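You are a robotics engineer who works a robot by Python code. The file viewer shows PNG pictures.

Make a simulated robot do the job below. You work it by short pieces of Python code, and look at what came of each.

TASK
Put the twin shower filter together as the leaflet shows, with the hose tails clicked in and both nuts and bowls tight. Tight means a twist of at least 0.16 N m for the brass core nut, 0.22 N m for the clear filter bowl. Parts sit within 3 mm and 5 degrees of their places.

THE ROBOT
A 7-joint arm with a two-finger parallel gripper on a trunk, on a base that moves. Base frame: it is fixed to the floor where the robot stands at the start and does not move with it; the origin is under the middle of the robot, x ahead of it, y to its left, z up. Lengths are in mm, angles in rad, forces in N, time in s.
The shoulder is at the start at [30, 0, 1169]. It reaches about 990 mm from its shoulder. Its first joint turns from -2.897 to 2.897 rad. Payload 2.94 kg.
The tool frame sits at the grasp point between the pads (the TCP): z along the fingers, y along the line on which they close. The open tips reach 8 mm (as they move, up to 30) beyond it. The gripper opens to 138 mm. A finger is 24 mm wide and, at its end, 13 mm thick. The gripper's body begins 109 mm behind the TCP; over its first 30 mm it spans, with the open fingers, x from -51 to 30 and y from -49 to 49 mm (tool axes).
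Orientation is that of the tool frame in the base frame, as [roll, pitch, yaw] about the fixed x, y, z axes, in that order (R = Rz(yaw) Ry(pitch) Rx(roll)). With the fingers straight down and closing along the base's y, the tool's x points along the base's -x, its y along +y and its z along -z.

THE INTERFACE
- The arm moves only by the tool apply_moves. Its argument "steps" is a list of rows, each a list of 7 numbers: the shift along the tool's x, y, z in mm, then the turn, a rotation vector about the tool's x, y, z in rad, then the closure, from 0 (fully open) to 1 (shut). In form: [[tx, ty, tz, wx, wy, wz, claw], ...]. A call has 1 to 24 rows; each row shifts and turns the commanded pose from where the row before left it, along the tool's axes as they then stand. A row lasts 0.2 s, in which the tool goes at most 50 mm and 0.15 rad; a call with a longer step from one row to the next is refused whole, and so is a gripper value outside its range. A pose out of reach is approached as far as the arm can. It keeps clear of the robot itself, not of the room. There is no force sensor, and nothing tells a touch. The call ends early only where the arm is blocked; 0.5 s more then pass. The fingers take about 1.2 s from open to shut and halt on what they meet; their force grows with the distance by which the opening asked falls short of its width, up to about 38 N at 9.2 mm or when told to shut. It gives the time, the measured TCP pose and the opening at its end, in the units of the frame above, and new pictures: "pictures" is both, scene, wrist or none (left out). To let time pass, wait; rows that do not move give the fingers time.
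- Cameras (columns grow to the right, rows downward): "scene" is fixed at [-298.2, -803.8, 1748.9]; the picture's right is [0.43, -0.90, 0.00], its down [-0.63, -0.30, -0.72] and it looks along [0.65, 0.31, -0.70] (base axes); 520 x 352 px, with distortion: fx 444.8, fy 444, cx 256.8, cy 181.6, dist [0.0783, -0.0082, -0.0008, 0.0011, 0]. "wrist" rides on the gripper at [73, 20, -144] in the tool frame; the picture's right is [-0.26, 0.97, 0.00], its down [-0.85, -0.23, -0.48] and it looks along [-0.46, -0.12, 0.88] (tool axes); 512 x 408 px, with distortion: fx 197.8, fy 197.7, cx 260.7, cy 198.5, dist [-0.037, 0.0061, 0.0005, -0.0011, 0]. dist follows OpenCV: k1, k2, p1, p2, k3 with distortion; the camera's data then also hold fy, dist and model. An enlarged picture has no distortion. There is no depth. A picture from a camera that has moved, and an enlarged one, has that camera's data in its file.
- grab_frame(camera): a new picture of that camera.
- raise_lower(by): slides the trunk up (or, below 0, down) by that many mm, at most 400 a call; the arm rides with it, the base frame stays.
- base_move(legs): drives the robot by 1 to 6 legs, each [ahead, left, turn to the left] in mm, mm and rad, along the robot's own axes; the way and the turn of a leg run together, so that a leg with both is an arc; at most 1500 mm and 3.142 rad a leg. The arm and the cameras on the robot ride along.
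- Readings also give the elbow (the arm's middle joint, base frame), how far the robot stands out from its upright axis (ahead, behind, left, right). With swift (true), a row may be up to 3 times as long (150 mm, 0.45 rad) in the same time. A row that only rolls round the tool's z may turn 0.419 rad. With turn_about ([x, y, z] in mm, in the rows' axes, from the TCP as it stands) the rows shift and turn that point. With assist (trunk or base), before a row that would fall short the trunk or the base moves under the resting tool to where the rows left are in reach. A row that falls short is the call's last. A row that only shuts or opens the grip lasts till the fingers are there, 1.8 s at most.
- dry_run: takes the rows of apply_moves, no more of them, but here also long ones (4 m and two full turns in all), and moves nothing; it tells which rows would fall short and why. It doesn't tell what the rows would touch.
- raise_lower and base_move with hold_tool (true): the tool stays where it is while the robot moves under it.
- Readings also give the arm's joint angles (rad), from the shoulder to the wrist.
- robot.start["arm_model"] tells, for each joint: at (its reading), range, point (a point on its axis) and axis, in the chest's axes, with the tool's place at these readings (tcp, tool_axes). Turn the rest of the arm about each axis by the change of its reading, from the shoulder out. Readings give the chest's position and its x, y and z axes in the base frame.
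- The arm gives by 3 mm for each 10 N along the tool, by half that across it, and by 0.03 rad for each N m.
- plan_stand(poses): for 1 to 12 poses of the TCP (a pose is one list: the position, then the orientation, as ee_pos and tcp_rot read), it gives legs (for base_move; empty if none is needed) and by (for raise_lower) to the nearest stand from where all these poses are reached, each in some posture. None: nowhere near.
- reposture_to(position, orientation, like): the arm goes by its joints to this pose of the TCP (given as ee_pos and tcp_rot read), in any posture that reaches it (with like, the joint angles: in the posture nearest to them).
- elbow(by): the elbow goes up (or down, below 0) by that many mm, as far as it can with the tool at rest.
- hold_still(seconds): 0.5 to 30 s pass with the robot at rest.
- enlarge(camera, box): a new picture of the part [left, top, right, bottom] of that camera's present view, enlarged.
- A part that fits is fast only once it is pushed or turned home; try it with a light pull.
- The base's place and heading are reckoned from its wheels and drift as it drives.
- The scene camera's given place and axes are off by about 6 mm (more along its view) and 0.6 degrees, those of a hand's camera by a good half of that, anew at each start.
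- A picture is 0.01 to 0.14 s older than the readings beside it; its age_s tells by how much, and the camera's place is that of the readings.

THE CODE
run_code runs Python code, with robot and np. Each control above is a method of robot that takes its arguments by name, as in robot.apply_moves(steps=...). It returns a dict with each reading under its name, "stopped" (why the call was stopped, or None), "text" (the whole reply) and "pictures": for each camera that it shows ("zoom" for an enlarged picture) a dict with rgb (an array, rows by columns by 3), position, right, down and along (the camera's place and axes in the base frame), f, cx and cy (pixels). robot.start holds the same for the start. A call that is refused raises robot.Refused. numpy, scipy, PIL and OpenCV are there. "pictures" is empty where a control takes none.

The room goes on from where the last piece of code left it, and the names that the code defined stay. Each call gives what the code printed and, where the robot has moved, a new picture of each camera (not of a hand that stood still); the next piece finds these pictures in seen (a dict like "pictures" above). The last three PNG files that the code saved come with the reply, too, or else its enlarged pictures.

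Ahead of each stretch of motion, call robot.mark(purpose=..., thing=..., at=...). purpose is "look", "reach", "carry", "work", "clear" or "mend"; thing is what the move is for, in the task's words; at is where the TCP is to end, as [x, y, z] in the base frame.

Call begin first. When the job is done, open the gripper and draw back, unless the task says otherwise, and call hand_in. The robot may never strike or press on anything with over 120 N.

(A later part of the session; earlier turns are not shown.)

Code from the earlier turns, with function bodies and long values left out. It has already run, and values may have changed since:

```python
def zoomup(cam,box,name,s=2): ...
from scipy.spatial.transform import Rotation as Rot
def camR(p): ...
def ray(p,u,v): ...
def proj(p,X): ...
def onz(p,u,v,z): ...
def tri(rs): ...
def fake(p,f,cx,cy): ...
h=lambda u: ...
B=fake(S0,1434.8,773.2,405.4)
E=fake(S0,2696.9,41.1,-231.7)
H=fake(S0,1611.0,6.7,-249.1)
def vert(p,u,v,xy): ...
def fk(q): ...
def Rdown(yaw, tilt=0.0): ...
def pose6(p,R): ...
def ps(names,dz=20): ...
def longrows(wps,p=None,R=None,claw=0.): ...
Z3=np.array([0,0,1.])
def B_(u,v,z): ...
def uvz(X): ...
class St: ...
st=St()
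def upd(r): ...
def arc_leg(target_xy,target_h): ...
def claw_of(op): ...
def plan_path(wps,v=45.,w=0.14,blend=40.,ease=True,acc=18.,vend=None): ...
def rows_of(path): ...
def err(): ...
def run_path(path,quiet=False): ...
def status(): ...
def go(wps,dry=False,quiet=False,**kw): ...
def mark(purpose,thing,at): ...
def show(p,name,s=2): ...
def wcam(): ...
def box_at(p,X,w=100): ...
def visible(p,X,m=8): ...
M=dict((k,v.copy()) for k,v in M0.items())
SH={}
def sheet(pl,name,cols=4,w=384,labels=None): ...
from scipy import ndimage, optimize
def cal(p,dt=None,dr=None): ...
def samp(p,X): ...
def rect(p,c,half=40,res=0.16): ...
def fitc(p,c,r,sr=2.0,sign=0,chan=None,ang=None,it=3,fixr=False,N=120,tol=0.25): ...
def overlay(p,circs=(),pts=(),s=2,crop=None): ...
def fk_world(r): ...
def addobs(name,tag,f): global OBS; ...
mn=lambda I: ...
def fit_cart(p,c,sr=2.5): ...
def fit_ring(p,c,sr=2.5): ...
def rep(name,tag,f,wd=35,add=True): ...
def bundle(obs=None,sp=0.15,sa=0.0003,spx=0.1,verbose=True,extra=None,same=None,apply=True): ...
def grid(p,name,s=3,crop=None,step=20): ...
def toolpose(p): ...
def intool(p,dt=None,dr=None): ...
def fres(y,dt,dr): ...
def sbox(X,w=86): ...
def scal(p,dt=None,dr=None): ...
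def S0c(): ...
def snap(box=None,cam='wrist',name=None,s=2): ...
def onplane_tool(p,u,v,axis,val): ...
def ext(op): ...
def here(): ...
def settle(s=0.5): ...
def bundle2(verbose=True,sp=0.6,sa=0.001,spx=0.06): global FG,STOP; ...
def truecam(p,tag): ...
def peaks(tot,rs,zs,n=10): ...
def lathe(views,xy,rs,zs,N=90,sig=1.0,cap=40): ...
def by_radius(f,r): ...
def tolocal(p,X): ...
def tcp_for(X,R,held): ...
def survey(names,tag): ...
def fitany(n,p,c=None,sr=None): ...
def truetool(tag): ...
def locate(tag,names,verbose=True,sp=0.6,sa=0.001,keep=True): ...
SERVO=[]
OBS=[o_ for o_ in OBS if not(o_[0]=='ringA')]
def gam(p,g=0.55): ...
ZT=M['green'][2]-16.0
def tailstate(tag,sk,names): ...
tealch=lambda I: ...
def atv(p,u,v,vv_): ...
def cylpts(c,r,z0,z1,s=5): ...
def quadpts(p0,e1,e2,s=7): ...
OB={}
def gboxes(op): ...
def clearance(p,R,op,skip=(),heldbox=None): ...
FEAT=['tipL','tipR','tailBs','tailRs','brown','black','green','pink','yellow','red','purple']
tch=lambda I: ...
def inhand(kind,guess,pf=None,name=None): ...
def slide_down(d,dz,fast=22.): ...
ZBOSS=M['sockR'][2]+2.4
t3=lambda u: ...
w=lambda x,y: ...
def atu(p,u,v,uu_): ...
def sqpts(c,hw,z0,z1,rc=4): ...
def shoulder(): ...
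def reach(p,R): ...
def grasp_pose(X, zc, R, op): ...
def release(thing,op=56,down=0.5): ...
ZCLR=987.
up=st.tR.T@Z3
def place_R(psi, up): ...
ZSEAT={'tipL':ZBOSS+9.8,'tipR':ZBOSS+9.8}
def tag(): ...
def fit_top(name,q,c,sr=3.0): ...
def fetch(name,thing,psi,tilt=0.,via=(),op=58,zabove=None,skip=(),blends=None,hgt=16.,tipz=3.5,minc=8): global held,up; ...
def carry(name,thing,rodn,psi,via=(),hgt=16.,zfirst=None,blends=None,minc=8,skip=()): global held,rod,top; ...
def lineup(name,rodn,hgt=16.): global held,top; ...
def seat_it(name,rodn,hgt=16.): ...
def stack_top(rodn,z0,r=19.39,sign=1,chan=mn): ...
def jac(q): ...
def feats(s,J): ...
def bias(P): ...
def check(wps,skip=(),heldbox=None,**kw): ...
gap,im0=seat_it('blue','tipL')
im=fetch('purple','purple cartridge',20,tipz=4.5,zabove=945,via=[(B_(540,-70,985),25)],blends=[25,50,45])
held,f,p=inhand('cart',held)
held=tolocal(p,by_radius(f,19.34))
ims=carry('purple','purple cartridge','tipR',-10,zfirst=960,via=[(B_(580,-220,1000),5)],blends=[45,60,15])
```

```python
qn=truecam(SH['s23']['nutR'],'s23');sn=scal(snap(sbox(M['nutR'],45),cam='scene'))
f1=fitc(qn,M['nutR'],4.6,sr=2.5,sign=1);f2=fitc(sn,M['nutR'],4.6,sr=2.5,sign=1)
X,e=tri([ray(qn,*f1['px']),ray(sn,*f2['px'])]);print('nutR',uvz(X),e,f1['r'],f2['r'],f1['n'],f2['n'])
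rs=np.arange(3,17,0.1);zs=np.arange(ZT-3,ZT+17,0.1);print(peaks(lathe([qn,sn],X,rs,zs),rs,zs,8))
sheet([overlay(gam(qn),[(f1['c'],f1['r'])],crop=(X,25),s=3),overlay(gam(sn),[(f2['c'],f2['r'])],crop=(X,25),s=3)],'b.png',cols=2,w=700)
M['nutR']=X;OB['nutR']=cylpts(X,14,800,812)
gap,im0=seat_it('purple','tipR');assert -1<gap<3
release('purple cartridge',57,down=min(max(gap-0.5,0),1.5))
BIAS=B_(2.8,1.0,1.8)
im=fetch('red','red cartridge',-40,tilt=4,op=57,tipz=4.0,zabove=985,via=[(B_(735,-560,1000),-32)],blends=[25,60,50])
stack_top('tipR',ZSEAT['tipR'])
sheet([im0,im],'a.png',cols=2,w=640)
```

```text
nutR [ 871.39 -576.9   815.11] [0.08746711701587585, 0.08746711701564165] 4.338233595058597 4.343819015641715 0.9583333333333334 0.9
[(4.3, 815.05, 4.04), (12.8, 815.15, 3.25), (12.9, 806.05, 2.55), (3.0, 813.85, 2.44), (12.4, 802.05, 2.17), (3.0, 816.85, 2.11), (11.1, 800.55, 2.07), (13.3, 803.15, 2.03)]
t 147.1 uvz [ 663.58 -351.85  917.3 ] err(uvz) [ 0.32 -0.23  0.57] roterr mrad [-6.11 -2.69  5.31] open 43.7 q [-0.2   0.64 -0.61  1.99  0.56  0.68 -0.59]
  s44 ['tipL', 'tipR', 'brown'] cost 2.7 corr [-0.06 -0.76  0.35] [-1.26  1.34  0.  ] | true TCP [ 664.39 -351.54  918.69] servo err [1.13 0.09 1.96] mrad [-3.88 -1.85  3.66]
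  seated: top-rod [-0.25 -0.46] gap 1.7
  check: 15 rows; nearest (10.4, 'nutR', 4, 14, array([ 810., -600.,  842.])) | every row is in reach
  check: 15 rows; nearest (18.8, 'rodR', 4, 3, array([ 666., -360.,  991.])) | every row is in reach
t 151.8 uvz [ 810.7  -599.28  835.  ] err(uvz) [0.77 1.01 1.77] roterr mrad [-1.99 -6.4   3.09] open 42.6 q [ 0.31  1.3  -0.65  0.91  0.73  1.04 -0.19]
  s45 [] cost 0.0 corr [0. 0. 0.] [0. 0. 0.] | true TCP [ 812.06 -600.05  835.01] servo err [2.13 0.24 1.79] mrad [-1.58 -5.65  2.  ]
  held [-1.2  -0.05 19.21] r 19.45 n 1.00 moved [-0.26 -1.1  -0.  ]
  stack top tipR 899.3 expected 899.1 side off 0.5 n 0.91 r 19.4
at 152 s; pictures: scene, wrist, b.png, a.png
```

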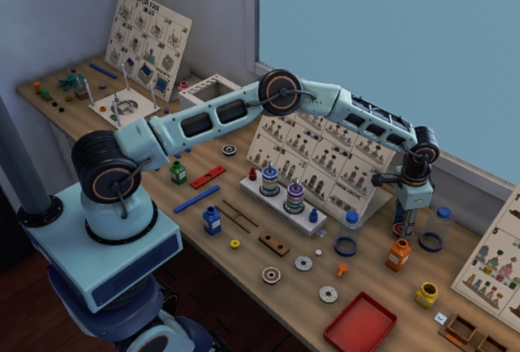

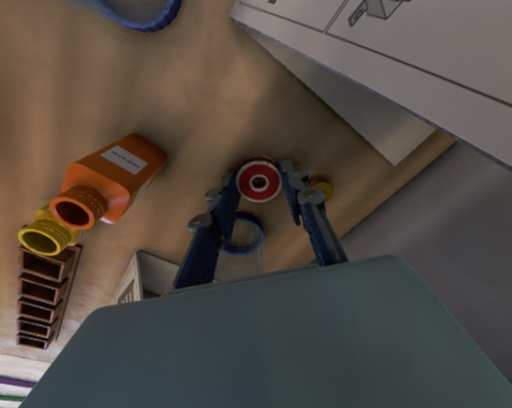

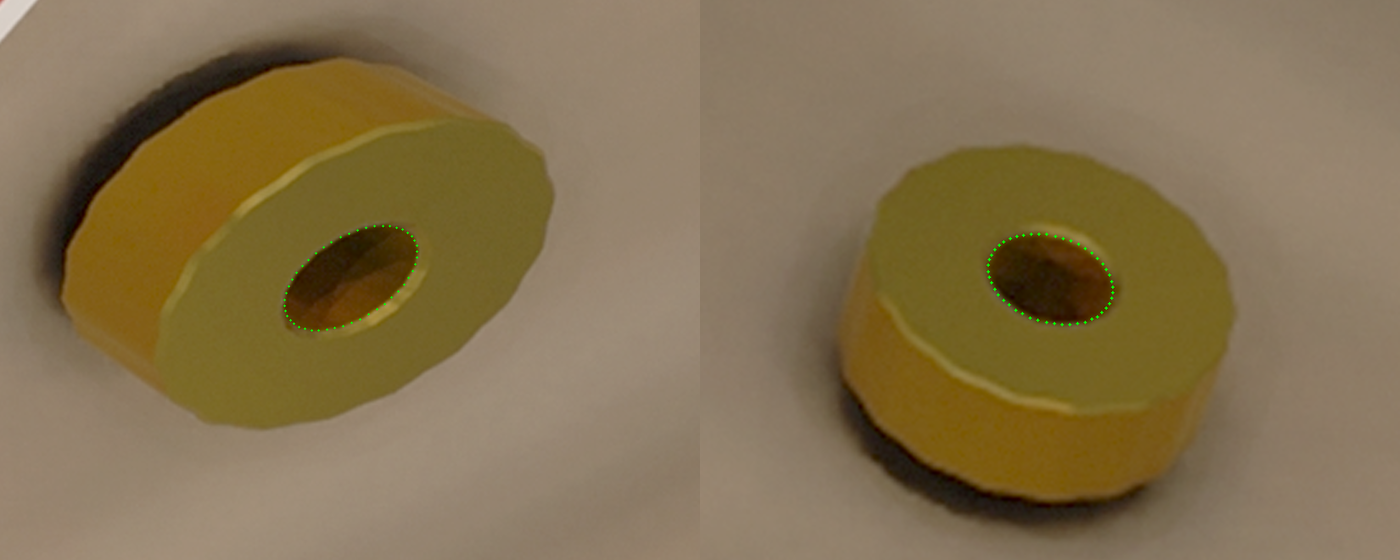

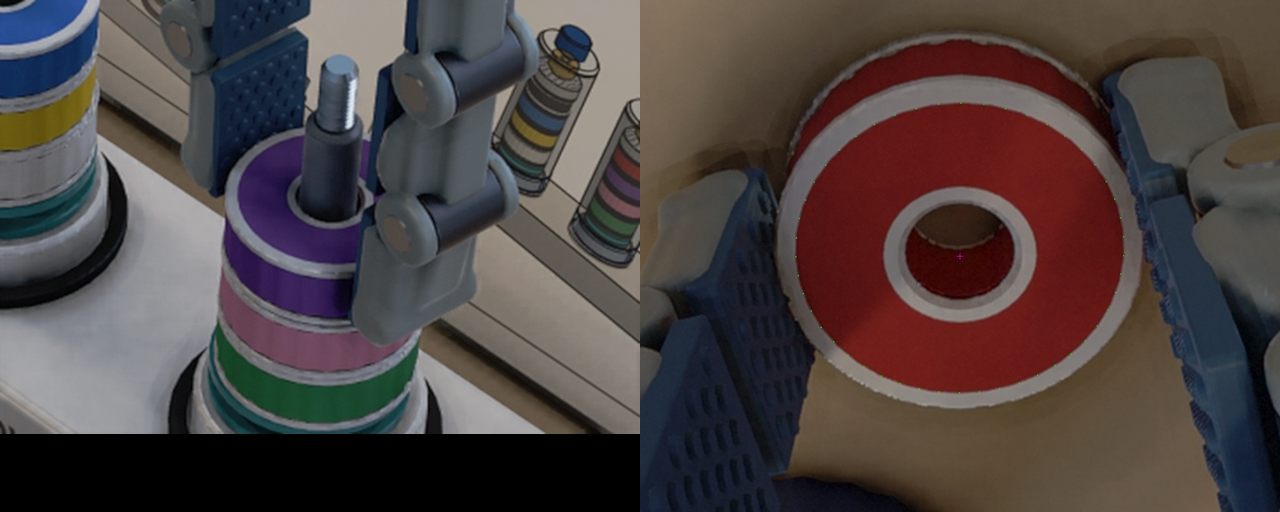

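```python
held,f,p=inhand('cart',held);held=tolocal(p,by_radius(f,19.36));print(held)
BIAS=B_(1.2,0.6,0.9)
ims=carry('red','red cartridge','tipR',-25,zfirst=995,via=[(B_(720,-520,1005),-32)],blends=[45,60,15])
sheet(ims,'a.png',cols=2,w=780)
```

```text
in hand [-0.99 -0.02 18.75] n 1.00 rms 0.03
[-0.87  0.01 18.48]
  check: 14 rows; nearest (16.4, 'bowl2', 12, 1, array([ 810., -600.,  845.])) | every row is in reach
  check: 14 rows; nearest (3.3, 'rodR', 12, 14, array([ 661., -351.,  977.])) | every row is in reach
t 155.0 uvz [ 661.11 -351.46  976.8 ] err(uvz) [ 0.01 -0.61 -0.34] roterr mrad [-1.17  1.82  4.06] open 42.6 q [-0.37  0.5  -0.79  2.05  0.53  0.72 -0.32]
  s46 ['brown'] cost 1.9 corr [-0.58 -0.64  0.55] [-0.75  0.65  0.01] | true TCP [ 661.57 -351.08  976.78] servo err [ 0.47 -0.23 -0.36] mrad [-0.51  3.09  0.43]
  top - tip [-0.79 -0.84 19.73] fit [-0.81 -0.84 19.73] r 19.34 n 1.00
at 155 s; pictures: scene, wrist, a.png
```

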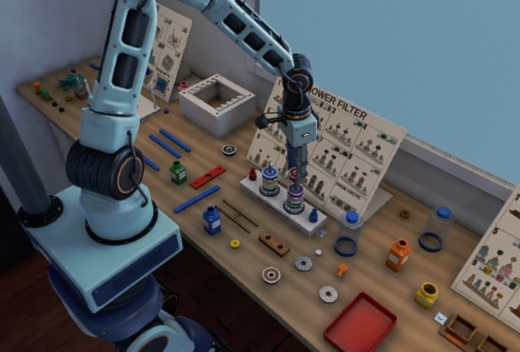

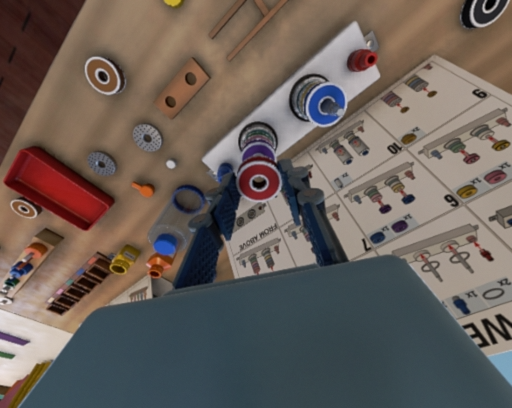

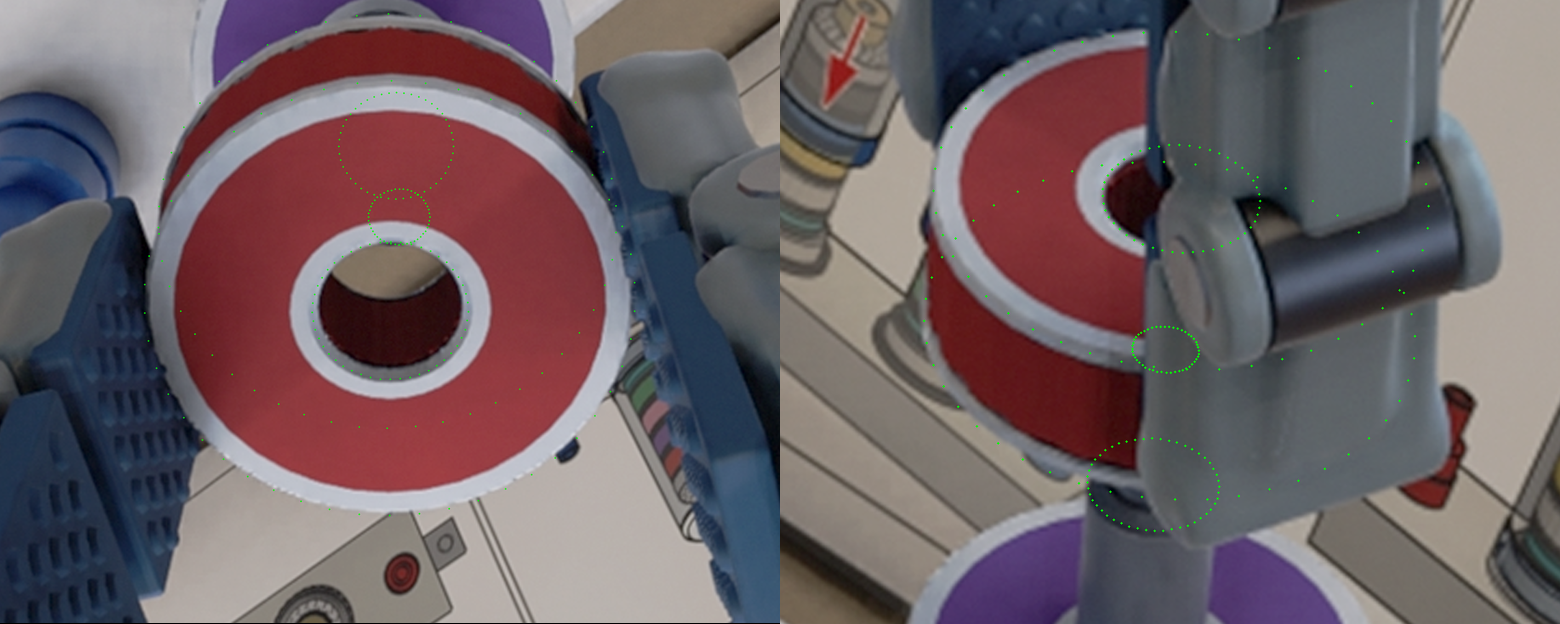

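```python
FR={}  # extra landmarks: name -> (radius, sign, chan)
def fitfeat(n,q,sr=None):
    if n in FR:
        r_,sg,ch=FR[n];return fitc(q,M[n],r_,sr=sr or 1.8,sign=sg,chan=ch)
    if 'tail' in n: return fitc(q,M[n],4.1,sr=sr or 1.8,sign=1,chan=lambda I:I.max(2))
    return fitany(n,q,sr=sr)
def locate(tag,names,verbose=True,sp=0.7,sa=0.001,keep=False):
    o=survey(names,tag); pc=cal(o['full']); STOP[tag]=np.zeros(6)
    for ps in range(2):
        fs=[]
        for n in names:
            if n in o:
                try: f=fitfeat(n,truecam(o[n],tag),None if ps==0 or not fs_prev else 0.9)
                except Exception as ex: continue
                if f['n']>0.68 and f['rms']<0.1: fs.append((n,f))
        def res(e):
            out=[e[:3]/sp,e[3:]/1000/sa]; Rr=Rot.from_rotvec(e[3:]/1000).as_matrix()
            for n,f in fs:
                d=Rr@ray(cal(o[n]),*f['px'])[1]; Y=M[n]-pc['position']-e[:3]; out.append((Y-d*(Y@d))/(0.2 if (n in FR or 'tail' in n) else 0.08))
            return np.concatenate(out)
        s=optimize.least_squares(res,np.zeros(6),loss='soft_l1',f_scale=2.); STOP[tag]=s.x*[1,1,1,.001,.001,.001]; fs_prev=fs
    o['fs']=fs
    tp,tR=truetool(tag); st.tp,st.tR=tp,tR; st.e=tp-st.cp; st.ea=Rot.from_matrix(tR@st.cR.T).as_rotvec()
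    SERVO.append((tag,st.t,st.cp.copy(),st.cR.copy(),st.e.copy(),st.ea.copy(),st.q.copy()))
    if verbose: print(' ',tag,[n for n,f in fs],'cost %.1f'%s.cost,'corr',uvz(s.x[:3]),uvz(s.x[3:]),'| true TCP',uvz(tp),'servo err',uvz(st.e),'mrad',uvz(st.ea)*1000)
    return o
# refine the fixed tail tops from all earlier located stops
for n in('tailBs','tailRs'):
    rs_=[]
    for t,o_ in SH.items():
        if n in o_ and t in STOP and any(ob[1]==t and ob[0]!=n and 'tail' not in ob[0] for ob in OBS):
            q=truecam(o_[n],t)
            try: f=fitfeat(n,q)
            except Exception: continue
            if f['n']>0.7 and f['rms']<0.1: rs_.append(ray(q,*f['px']))
    X,e=tri(rs_);print(n,len(rs_),uvz(X),uvz(M[n]),np.round(e,2));M[n]=X
ims=lineup('red','tipR')
gap,im0=seat_it('red','tipR');assert -1<gap<3
release('red cartridge',58,down=min(max(gap-0.5,0),1.5))
BIAS=B_(0.8,1.0,-0.3)
im=fetch('black','black cartridge',-20,tipz=4.5,zabove=950,via=[(B_(680,-150,1000),-20)],blends=[20,60,45])
stack_top('tipR',ZSEAT['tipR'])
sheet([im0,im],'a.png',cols=2,w=640)
```

```text
tailBs 8 [ 664.42 -419.37  866.45] [ 664.35 -419.21  866.54] [0.07 0.11 0.08 0.04 0.08 0.04 0.17 0.06]
tailRs 12 [ 664.63 -189.09  866.78] [ 664.58 -189.01  866.54] [0.09 0.14 0.11 0.06 0.11 0.23 0.01 0.08 0.01 0.05 0.09 0.65]
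  s47 ['tailRs', 'brown'] cost 2.2 corr [-0.59 -0.39  1.06] [-0.49  0.41  0.78] | true TCP [ 661.63 -350.74  977.3 ] servo err [0.53 0.11 0.15] mrad [-0.26  2.85  1.2 ]
  top - tip [-0.72 -0.49 20.25] fit [-0.75 -0.48 20.25] r 19.34 n 1.00
t 156.8 uvz [ 661.88 -350.65  935.7 ] err(uvz) [ 0.04 -0.29  1.64] roterr mrad [-2.01  0.01  5.06] open 42.6 q [-0.29  0.58 -0.7   2.07  0.62  0.63 -0.39]
  s48 ['tipL', 'tipR', 'tailRs', 'brown'] cost 4.9 corr [-0.66 -0.75  1.68] [-1.44  0.61  0.2 ] | true TCP [ 662.76 -349.77  935.89] servo err [0.92 0.59 1.83] mrad [-1.33  1.18  2.76]
  seated: top-rod [0.44 0.46] gap 2.4
  check: 15 rows; nearest (22.8, 'box', 5, 12, array([716., -30., 895.])) | every row is in reach
  check: 15 rows; nearest (21.3, 'rodR', 8, 3, array([ 664., -332.,  995.])) | every row is in reach
t 161.7 uvz [715.18 -30.22 834.1 ] err(uvz) [-1.03 -0.1  -0.96] roterr mrad [-5.94  0.01  7.83] open 43.3 q [-0.77  0.93 -0.52  1.72  0.68  0.68  0.22]
  s49 ['tailRs'] cost 0.9 corr [ 0.37 -0.37  0.71] [-0.35 -0.1   0.14] | true TCP [715.3  -31.34 832.9 ] servo err [-0.91 -1.23 -2.16] mrad [-4.09 -1.07  6.26]
  held [-0.91 -0.03 16.95] r 19.36 n 1.00 moved [-0.84 -2.63  0.01]
  stack top tipR 916.2 expected 915.1 side off 0.3 n 0.93 r 19.4
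at 162 s; pictures: scene, wrist, a.png
```

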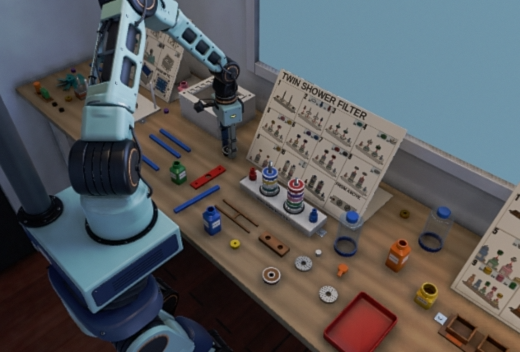

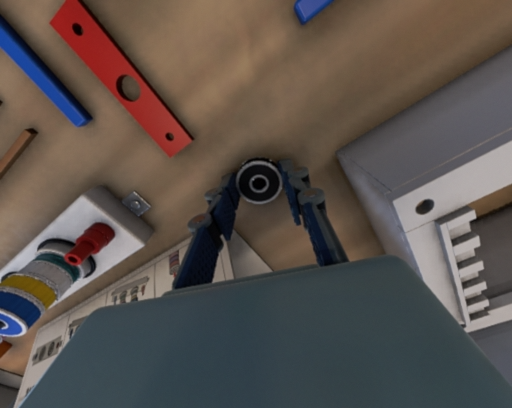

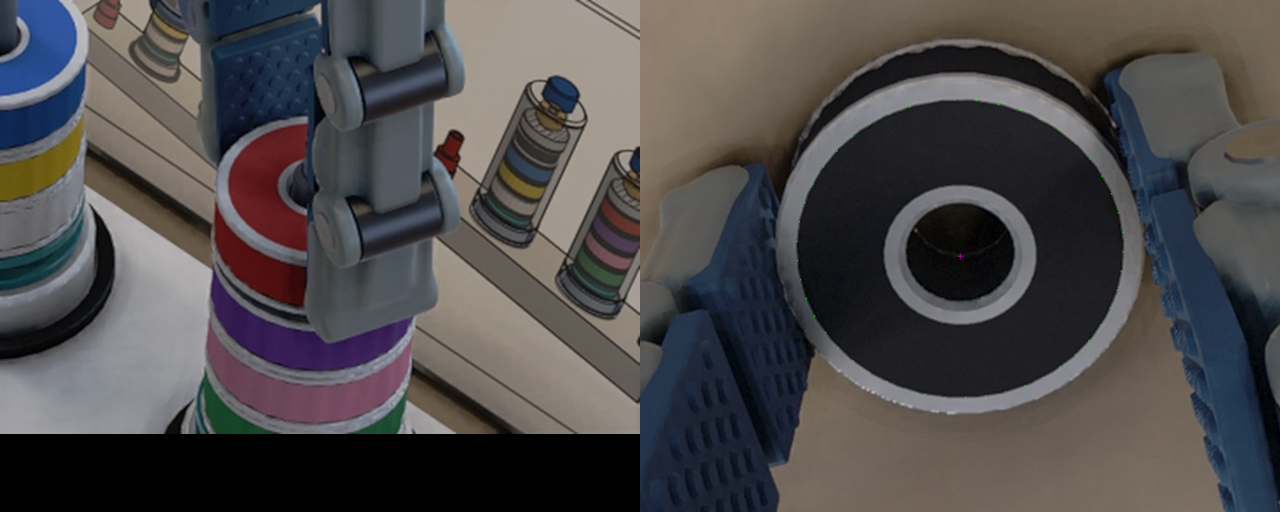

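```python
p3=snap(sbox(np.r_[(M['tipL']+M['tipR'])[:2]/2,ZBOSS+45],80),cam='scene',name='b.png')
BIAS=B_(1.2,0.6,0.9)
ims=carry('black','black cartridge','tipL',-20,zfirst=995,blends=[55,15])
sheet(ims,'a.png',cols=2,w=780)
for n in('mesh1','mesh2'):
    rs_=[];qs=[]
    for t in('s1','s2','s8','s25'):
        if n in SH[t]:
            q=truecam(SH[t][n],t);f=fitc(q,np.r_[M[n][:2],ZT+9],21.8,sr=3.5,tol=0.35);print(n,t,uvz(f['c']),f['r'],f['n']);rs_.append(ray(q,*f['px']));qs.append(q)
    X,e=tri(rs_);print(uvz(X),np.round(e,2));M[n]=X
    rs=np.arange(5,24,0.1);zs=np.arange(ZT-3,ZT+13,0.1);print(peaks(lathe(qs,X,rs,zs),rs,zs,6))
```

```text
check: 12 rows; nearest (32.0, 'leaflet', 8, 1, array([716., -30., 847.])) | every row is in reach
  check: 12 rows; nearest (3.8, 'rodL', 12, 12, array([ 662., -257.,  976.])) | every row is in reach
t 164.6 uvz [ 661.65 -258.3   975.2 ] err(uvz) [-0.79 -1.01 -0.53] roterr mrad [-1.85  1.08  7.83] open 43.3 q [-0.56  0.5  -0.77  2.04  0.48  0.79 -0.16]
  s50 ['tailBs', 'tailRs', 'brown'] cost 2.2 corr [-0.9  -0.75 -0.1 ] [-0.66  0.73  0.74] | true TCP [ 661.95 -258.06  976.99] servo err [-0.49 -0.77  1.26] mrad [-0.58  0.36  6.72]
  top - tip [-1.7  -1.37 21.36] fit [-1.69 -1.4  21.36] r 19.36 n 1.00
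mesh1 s1 [ 549.73 -484.02  808.95] 21.51245197943257 0.975
mesh1 s2 [ 549.68 -483.62  808.95] 21.721421944952866 0.8666666666666667
mesh1 s8 [ 549.73 -483.66  808.95] 21.67659719646163 0.8166666666666667
mesh1 s25 [ 549.75 -483.88  808.95] 21.612078111429984 0.7666666666666667
[ 549.7  -484.12  808.49] [0.1  0.05 0.12 0.03]
[(6.6, 807.75, 5.3), (7.4, 809.05, 5.07), (21.7, 808.45, 4.91), (6.1, 803.55, 2.8), (8.8, 804.75, 2.74), (18.2, 808.95, 2.67)]
mesh2 s1 [ 523.38 -582.51  808.95] 21.68814934834683 0.8833333333333333
mesh2 s8 [ 523.42 -582.29  808.95] 21.740872500803185 0.8416666666666667
mesh2 s25 [ 523.43 -582.4   808.95] 21.699020861741182 0.7
[ 523.36 -582.65  808.68] [0.04 0.04 0.02]
[(6.5, 808.15, 5.22), (7.5, 809.25, 4.26), (21.8, 808.65, 4.22), (5.2, 811.05, 2.8), (6.1, 810.35, 2.79), (19.9, 809.25, 2.5)]
at 165 s; pictures: scene, wrist, b.png, a.png
```

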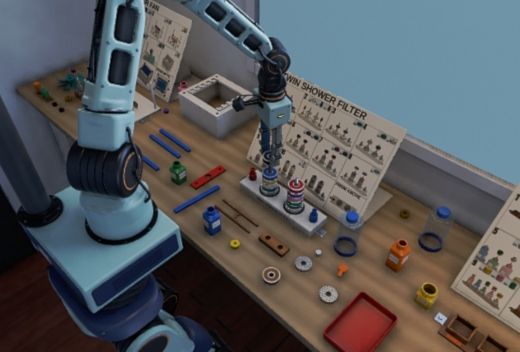

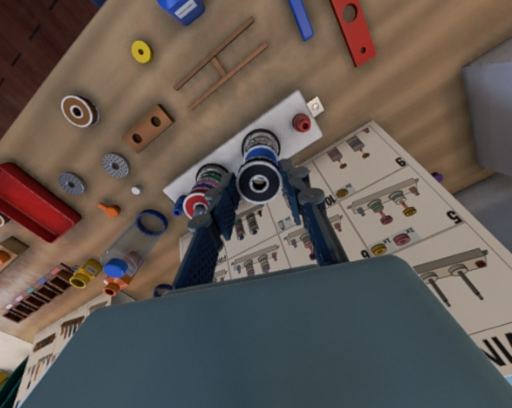

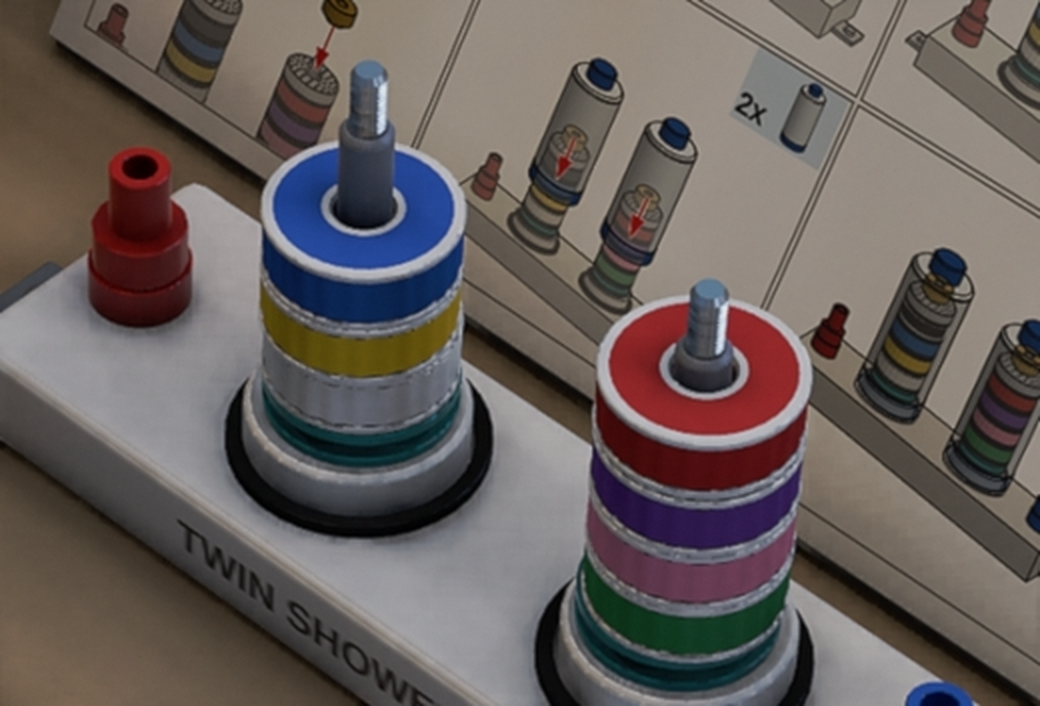

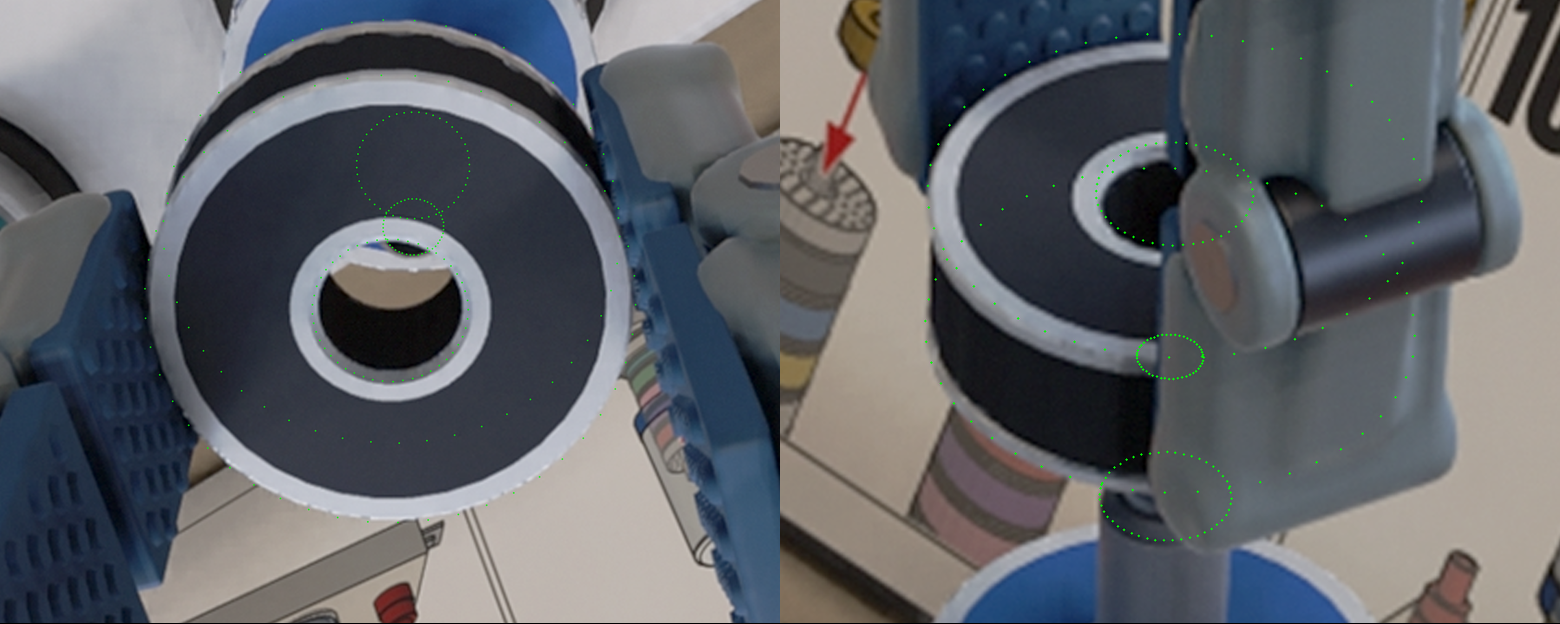

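```python
for n in('mesh1','mesh2'): M[n][2]=ZT+9;OB[n]=cylpts(M[n],22,800,809)
OB['block']=quadpts(B_(526,-432,814),B_(32,0,0),B_(0,86,0),4)
b=onz(scal(E),h(826),h(388),ZT+14);print(uvz(b));OB['wcap']=cylpts(b,8,800,814)
b=onz(scal(H),h(634),h(123),ZT+18);print(uvz(b));OB['pump']=np.vstack([cylpts(b,12,800,818),cylpts(b+B_(-20,0,0),6,800,818)])
for n in('mesh1','mesh2'): print(n,[(y,clearance(np.r_[M[n][:2],ZT+32],Rdown(np.radians(y)),57,skip=(n,))[:2]) for y in range(-105,31,15)])
ZSEAT['tipL']+=0.3;ZSEAT['tipR']+=0.5
gap,im0=seat_it('black','tipL');assert -1<gap<3
sheet([im0],'a.png',cols=1,w=780)
```

```text
[ 599.5  -491.47  813.95]
[ 602.11 -566.19  817.95]
mesh1 [(-105, (0.5, 'wcap')), (-90, (0.6, 'wcap')), (-75, (1.7, 'wcap')), (-60, (11.3, 'wcap')), (-45, (19.0, 'block')), (-30, (10.4, 'block')), (-15, (9.0, 'block')), (0, (10.6, 'block')), (15, (8.9, 'block')), (30, (10.3, 'block'))]
mesh2 [(-105, (16.5, 'pump')), (-90, (11.8, 'pump')), (-75, (12.6, 'pump')), (-60, (11.9, 'pump')), (-45, (12.0, 'tray')), (-30, (10.5, 'tray')), (-15, (10.2, 'tray')), (0, (10.5, 'tray')), (15, (10.2, 'tray')), (30, (10.5, 'tray'))]
t 166.4 uvz [ 663.76 -256.17  932.  ] err(uvz) [-0.37 -0.28  0.18] roterr mrad [-1.85  1.08  7.83] open 43.3 q [-0.49  0.59 -0.68  2.05  0.57  0.69 -0.22]
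  s51 ['tipL', 'tipR', 'tailBs', 'tailRs', 'brown'] cost 2.1 corr [-0.81  0.04  0.37] [-0.31 -0.85  0.63] | true TCP [ 663.99 -256.73  933.58] servo err [-0.14 -0.84  1.76] mrad [-1.    0.29  7.01]
  seated: top-rod [ 0.34 -0.06] gap 1.2
at 166 s; pictures: scene, wrist, a.png
```

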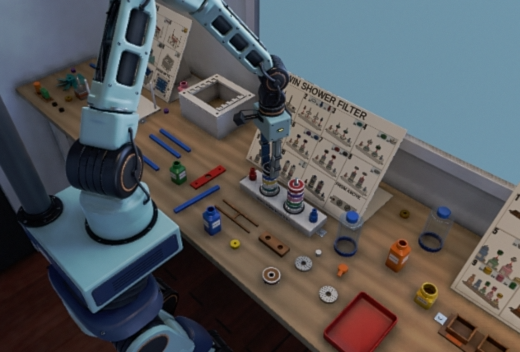

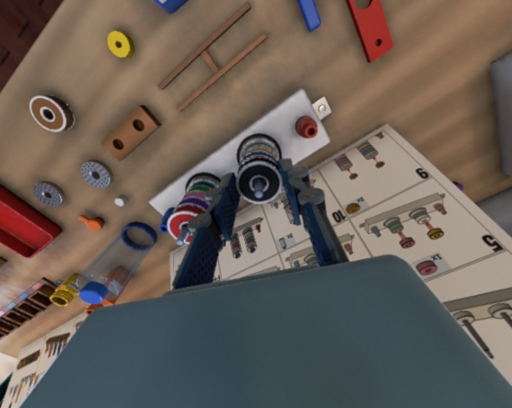

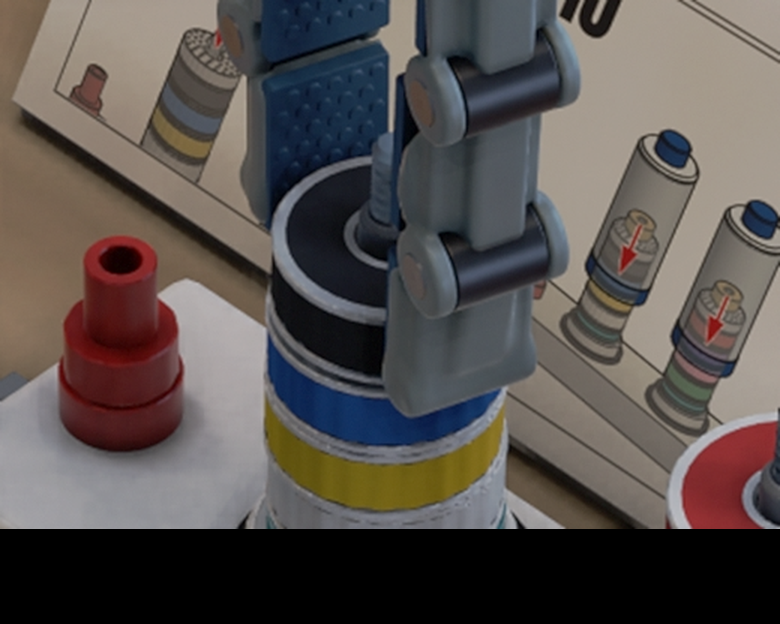

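```python
def fit_top(name,q,c,sr=3.0):
    if name=='white': return fitc(q,c,21.9,sr=sr,sign=-1,chan=mn)
    if 'mesh' in name:
        f=fitc(q,c,21.7,sr=sr,tol=0.35);g=fitc(q,f['c'],7.45,sr=0.6,tol=0.12,it=1);f['hole']=g
        return g if g['n']>0.7 else f
    return fitc(q,c,19.39,sr=sr,sign=1,chan=mn)
def fetch2(name,thing,psi,via=(),op=57,zabove=None,blends=None,hgt=9.,tipz=1.6,minc=8,width=43.6,ask=35):
    global held,up
    a=st.cp.copy();R2=Rdown(np.radians(psi));c=grasp_pose(M[name],ZT+tipz,R2,width);cl_=claw_of(op)
    wp=[(np.r_[a[:2],max(ZCLR+8,a[2]+20)],st.cR,cl_)]+[(P,Rdown(np.radians(y)),cl_) for P,y in via]+[(np.r_[c[:2],zabove or 930]-BIAS,R2,cl_),(c-BIAS+[0,0,4],R2,cl_)]
    bl=blends or [25]+[80]*len(via)+[45]
    cl=check(wp,skip=(name,'rodL','rodR','stackL','stackR'),blend=bl);cl2=check(wp,skip=[k for k in OB if 'rod' not in k],blend=bl);assert cl>minc and cl2>8
    mark('reach',thing,c);go(wp,blend=bl)
    t=tag();o=locate(t,FEAT);p=snap(box_at(cal(o['full']),M[name],95));q=truecam(p,t);f=fit_top(name,q,M[name]);print('  seen',uvz(f['c']-M[name]),'r %.2f n %.2f'%(f['r'],f['n']))
    d=grasp_pose(f['c'],ZT+tipz,st.tR,width)-st.tp;print('  to go',uvz(d));assert np.linalg.norm(d)<10
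    c=st.cp+d
    run_path([(c+[0,0,1],R2,claw_of(op-3)),(c,R2,claw_of(op-6)),(c,R2,claw_of(ask))])
    assert width-4<st.open<width+2
    OB.pop(name,None)
    t=tag();o=locate(t,FEAT);p=snap(box_at(cal(o['full']),M[name],95));q=truecam(p,t)
    g=st.tp+st.tR[:,2]*(st.tp[2]-ZT-hgt)/-st.tR[2,2];f=fit_top(name,q,g,2.0)
    held=st.tR.T@(f['c']-st.tp);up=st.tR.T@Z3;print('  held',held,'r %.2f n %.2f'%(f['r'],f['n']),'moved',uvz(f['c']-M[name]))
    return overlay(gam(q,.7),[(f['c'],f['r'])],[f['c']],crop=(f['c'],38),s=3)
release('black cartridge',57,down=1.1)
BIAS=B_(1.6,0.3,1.2)
im=fetch2('mesh1','mesh disc',-46,zabove=935,via=[(B_(600,-370,995),-35)],blends=[20,50,45])
stack_top('tipL',ZSEAT['tipL'])
sheet([im],'a.png',cols=1,w=780)
```

```text
check: 13 rows; nearest (18.9, 'block', 4, 12, array([ 548., -484.,  843.])) | every row is in reach
  check: 13 rows; nearest (20.5, 'rodL', 4, 3, array([ 656., -271.,  995.])) | every row is in reach
t 170.0 uvz [ 548.92 -485.24  834.7 ] err(uvz) [ 0.82 -0.81  0.  ] roterr mrad [-5.41 -3.04  5.62] open 57.3 q [ 0.22  0.78 -0.57  2.11  0.9   0.5  -0.68]
  s52 ['tailBs', 'brown'] cost 1.7 corr [-1.1   0.07 -0.62] [ 0.03  0.49 -0.03] | true TCP [ 548.89 -485.66  835.15] servo err [ 0.79 -1.23  0.45] mrad [-2.32 -1.79  4.19]
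  seen [-0.3   0.24  0.  ] r 7.48 n 0.93
  to go [ 0.46  1.84 -3.25]
t 171.3 uvz [ 549.8  -485.03  833.1 ] err(uvz) [ 1.24 -2.44  1.65] roterr mrad [-5.41 -3.04  5.62] open 42.7 q [ 0.22  0.79 -0.56  2.11  0.91  0.5  -0.69]
  s53 ['tailBs', 'brown'] cost 2.3 corr [ 0.1   0.74 -1.34] [0.17 0.12 0.33] | true TCP [ 550.02 -485.02  832.69] servo err [ 1.47 -2.43  1.24] mrad [-4.14 -3.    3.56]
  held [ 1.26  0.05 23.73] r 7.48 n 0.80 moved [-0.45 -0.06  0.  ]
  stack top tipL 916.0 expected 915.4 side off 0.4 n 0.93 r 19.4
at 171 s; pictures: scene, wrist, a.png
```

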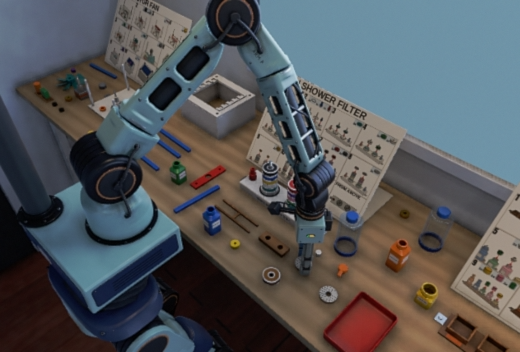

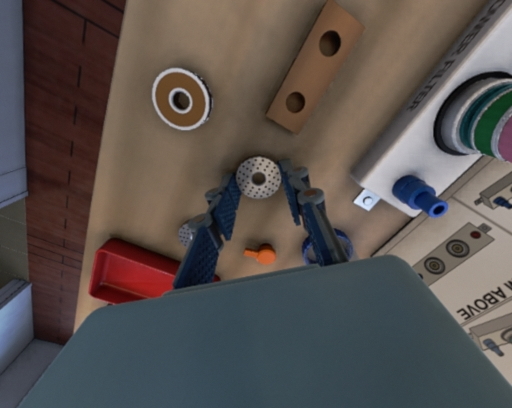

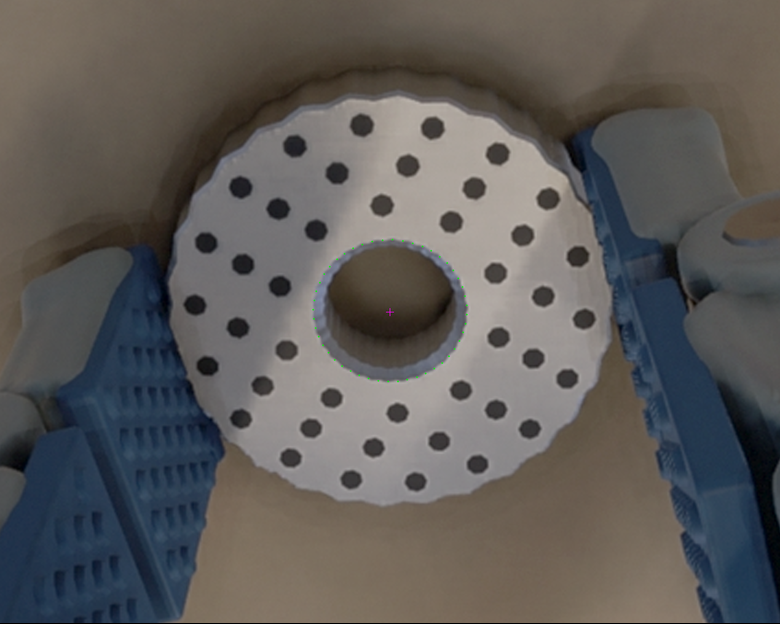

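```python
BIAS=B_(1.0,0.2,0.9)
ims=carry('mesh1','mesh disc','tipR',-35,hgt=9.,zfirst=975,via=[(B_(630,-385,1005),-38)],blends=[50,25,15])
sheet(ims,'a.png',cols=2,w=780)
```

```text
check: 11 rows; nearest (13.6, 'wcap', 12, 1, array([ 549., -483.,  843.])) | every row is in reach
  check: 11 rows; nearest (3.8, 'rodR', 12, 11, array([ 664., -352.,  976.])) | every row is in reach
t 173.9 uvz [ 664.58 -352.88  976.6 ] err(uvz) [ 0.3  -0.85  1.08] roterr mrad [-3.39  3.65  4.61] open 42.7 q [-0.36  0.57 -0.82  1.96  0.55  0.84 -0.15]
  s54 ['tipL', 'tailRs', 'brown'] cost 3.1 corr [-0.44 -0.16 -1.13] [-0.87 -0.2   1.07] | true TCP [ 666.36 -352.58  976.41] servo err [ 2.07 -0.55  0.9 ] mrad [-3.04  3.49  4.23]
  top - tip [ 0.98 -0.82 14.  ] fit [ 0.96 -0.84 14.  ] r 7.48 n 0.75
at 174 s; pictures: scene, wrist, a.png
```

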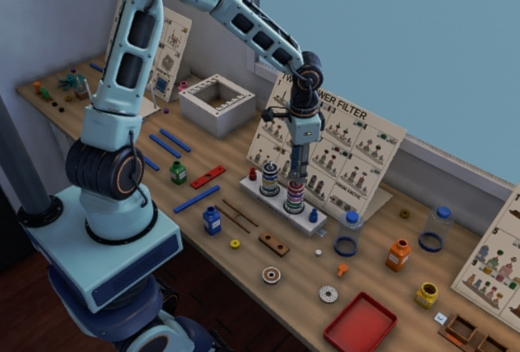

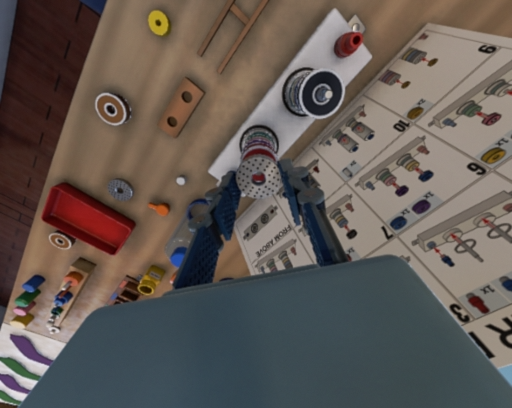

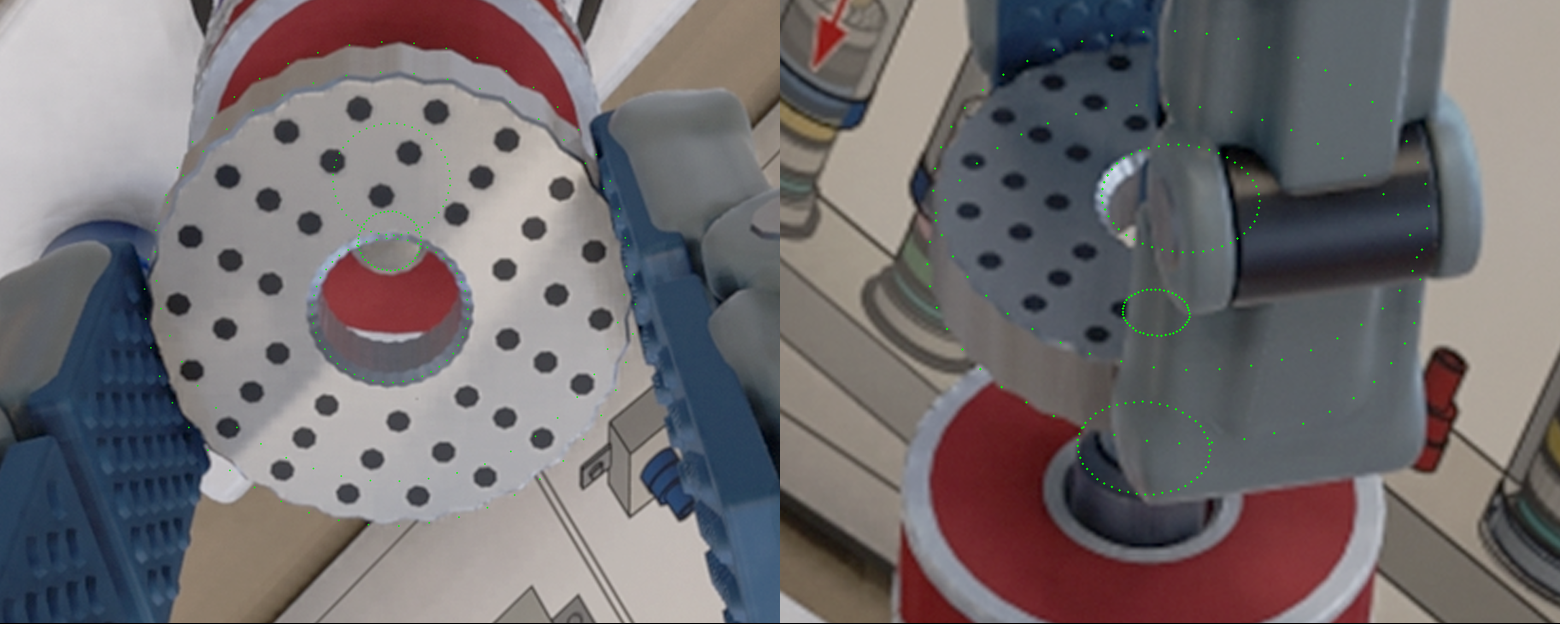

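```python
ZSEAT['tipL']=ZSEAT['tipR']=915.8
gap,im0=seat_it('mesh1','tipR',9.);assert -1<gap<3
release('mesh disc',56,down=min(max(gap-0.4,0),1.5))
BIAS=B_(2.0,0.0,1.6)
im=fetch2('mesh2','mesh disc',-55,op=56,zabove=935,via=[(B_(590,-450,995),-45)],blends=[20,50,45])
p3=snap(sbox(np.r_[M['tipR'][:2],920],45),cam='scene')
BIAS=B_(1.0,0.2,0.9)
ims=carry('mesh2','mesh disc','tipL',-10,hgt=9.,zfirst=950,via=[(B_(605,-330,1003),-25)],blends=[50,45,15])
sheet([im0,gam(p3,.8)]+ims,'a.png',cols=2,w=640)
```

```text
t 175.8 uvz [ 664.45 -352.5   950.  ] err(uvz) [ 1.13 -1.31  1.66] roterr mrad [-6.81 -1.28  7.6 ] open 42.7 q [-0.33  0.61 -0.77  1.98  0.6   0.78 -0.19]
  s55 ['tipL', 'tipR', 'tailRs', 'brown'] cost 2.5 corr [-1.09 -0.55  0.1 ] [-0.4   0.39 -0.1 ] | true TCP [ 664.72 -352.01  949.45] servo err [ 1.4  -0.82  1.11] mrad [-4.27  0.74  5.28]
  seated: top-rod [-0.59 -0.29] gap 0.9
  check: 13 rows; nearest (14.6, 'pump', 4, 12, array([ 521., -583.,  843.])) | every row is in reach
  check: 13 rows; nearest (20.8, 'rodR', 4, 2, array([ 662., -353.,  986.])) | every row is in reach
t 179.6 uvz [ 524.11 -584.78  836.4 ] err(uvz) [ 2.75 -2.14  2.1 ] roterr mrad [-6.19 -5.1   8.71] open 55.9 q [ 0.39  0.89 -0.64  1.92  0.9   0.64 -0.67]
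  s56 [] cost 0.0 corr [0. 0. 0.] [0. 0. 0.] | true TCP [ 524.   -585.03  836.04] servo err [ 2.64 -2.38  1.74] mrad [-4.73 -5.72  7.3 ]
  seen [-1.35 -0.65  0.  ] r 7.50 n 0.83
  to go [-2.16  1.88 -4.15]
t 180.6 uvz [ 519.91 -581.61  832.5 ] err(uvz) [ 0.7  -0.84  2.35] roterr mrad [-7.82 -6.26  8.71] open 43.6 q [ 0.4   0.89 -0.63  1.93  0.91  0.62 -0.68]
  s57 [] cost 0.0 corr [0. 0. 0.] [0. 0. 0.] | true TCP [ 523.17 -582.02  832.85] servo err [ 3.96 -1.25  2.69] mrad [-3.89 -7.93  8.29]
  held [-1.09 -0.08 23.9 ] r 7.53 n 0.74 moved [ 0.56 -0.4   0.  ]
  check: 14 rows; nearest (21.4, 'pump', 5, 1, array([ 519., -581.,  843.])) | every row is in reach
  check: 14 rows; nearest (3.7, 'rodL', 12, 14, array([ 662., -257.,  976.])) | every row is in reach
t 183.9 uvz [ 663.02 -257.07  975.2 ] err(uvz) [ 0.76  0.02 -0.47] roterr mrad [-5.48 -3.35  4.27] open 43.6 q [-0.53  0.48 -0.73  2.04  0.46  0.77 -0.32]
  s58 ['tipR', 'tailBs', 'tailRs', 'brown'] cost 2.4 corr [-0.88 -0.64  0.5 ] [-0.63  0.92 -0.83] | true TCP [ 664.3  -256.85  976.31] servo err [2.04 0.24 0.64] mrad [-4.84 -3.12  3.93]
  top - tip [ 1.12 -0.07 13.75] fit [ 1.06  0.04 13.75] r 21.58 n 0.76
at 184 s; pictures: scene, wrist, a.png
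```

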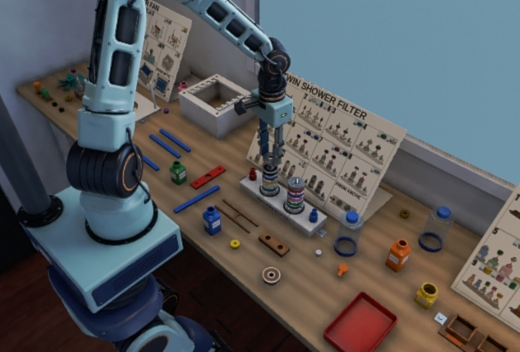

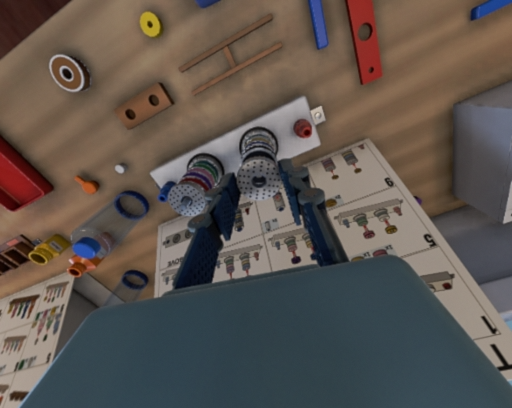

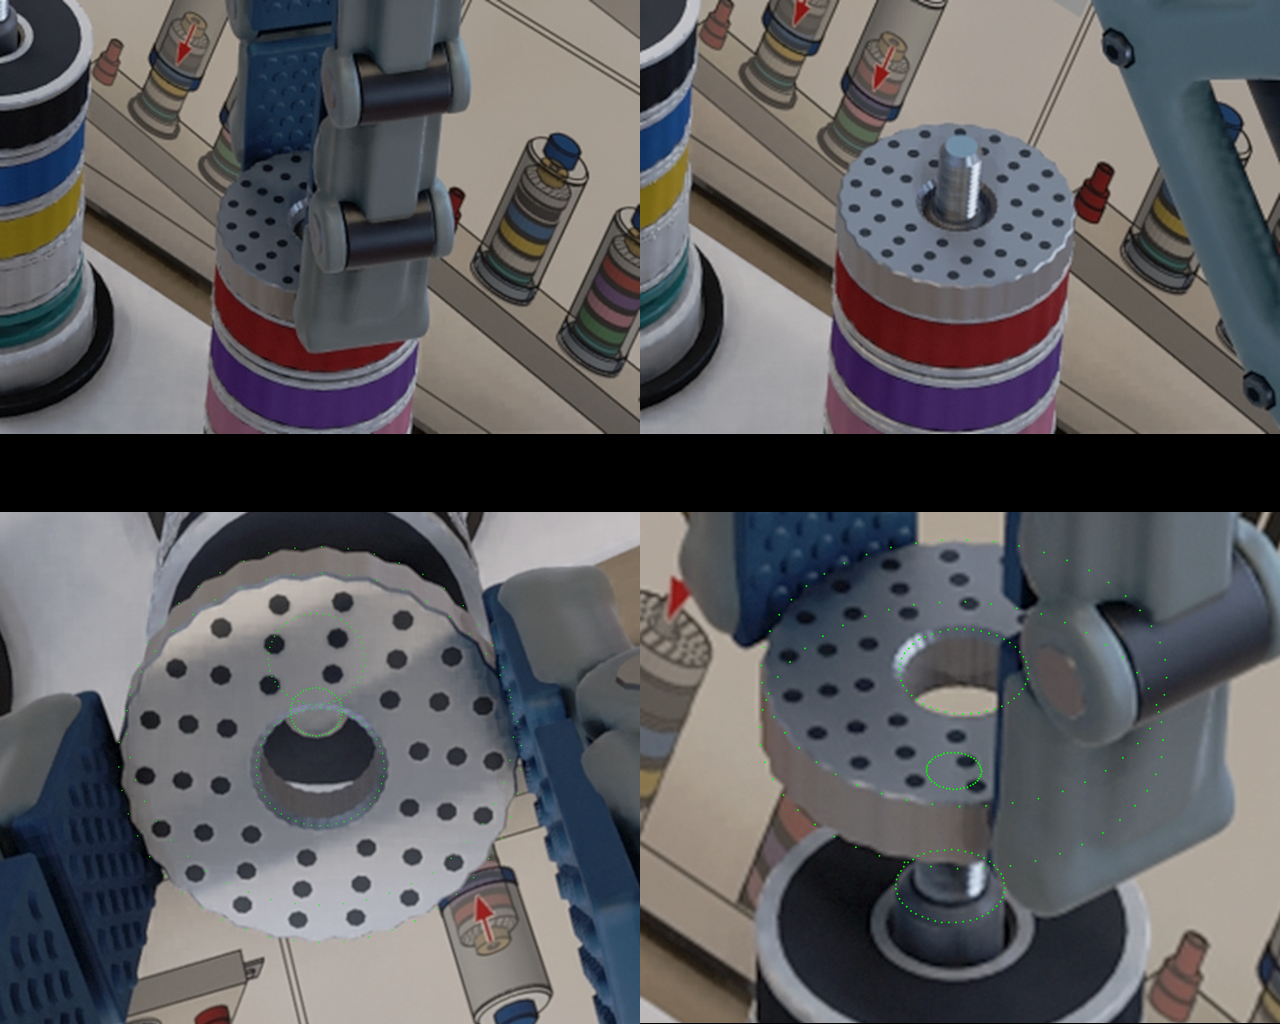

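```python
gap,im0=seat_it('mesh2','tipL',9.);assert -1<gap<3
M['nutL']=onz(scal(B),h(348),h(276),ZT+15);print(uvz(M['nutL']))
pn=scal(snap(sbox(M['nutL'],70),cam='scene'));grid(pn,'b.png',2)
p3=snap(sbox(np.r_[M['tipR'][:2],895],40),cam='scene')
sheet([im0,gam(p3,.8)],'a.png',cols=2,w=780)
```

```text
t 185.3 uvz [ 660.62 -257.18  950.4 ] err(uvz) [-0.58 -0.05  1.65] roterr mrad [-5.34 -9.47  5.27] open 43.6 q [-0.49  0.53 -0.68  2.07  0.51  0.7  -0.36]
  s59 ['tipL', 'tipR', 'tailBs', 'tailRs', 'brown'] cost 2.9 corr [-0.24 -1.44 -0.25] [ 0.45 -0.71 -0.15] | true TCP [ 662.68 -256.73  950.13] servo err [1.49 0.4  1.38] mrad [-6.61 -7.49  3.18]
  seated: top-rod [-0.39  0.  ] gap 1.5
[503.58 596.27 814.95]
at 185 s; pictures: scene, wrist, b.png, a.png
```

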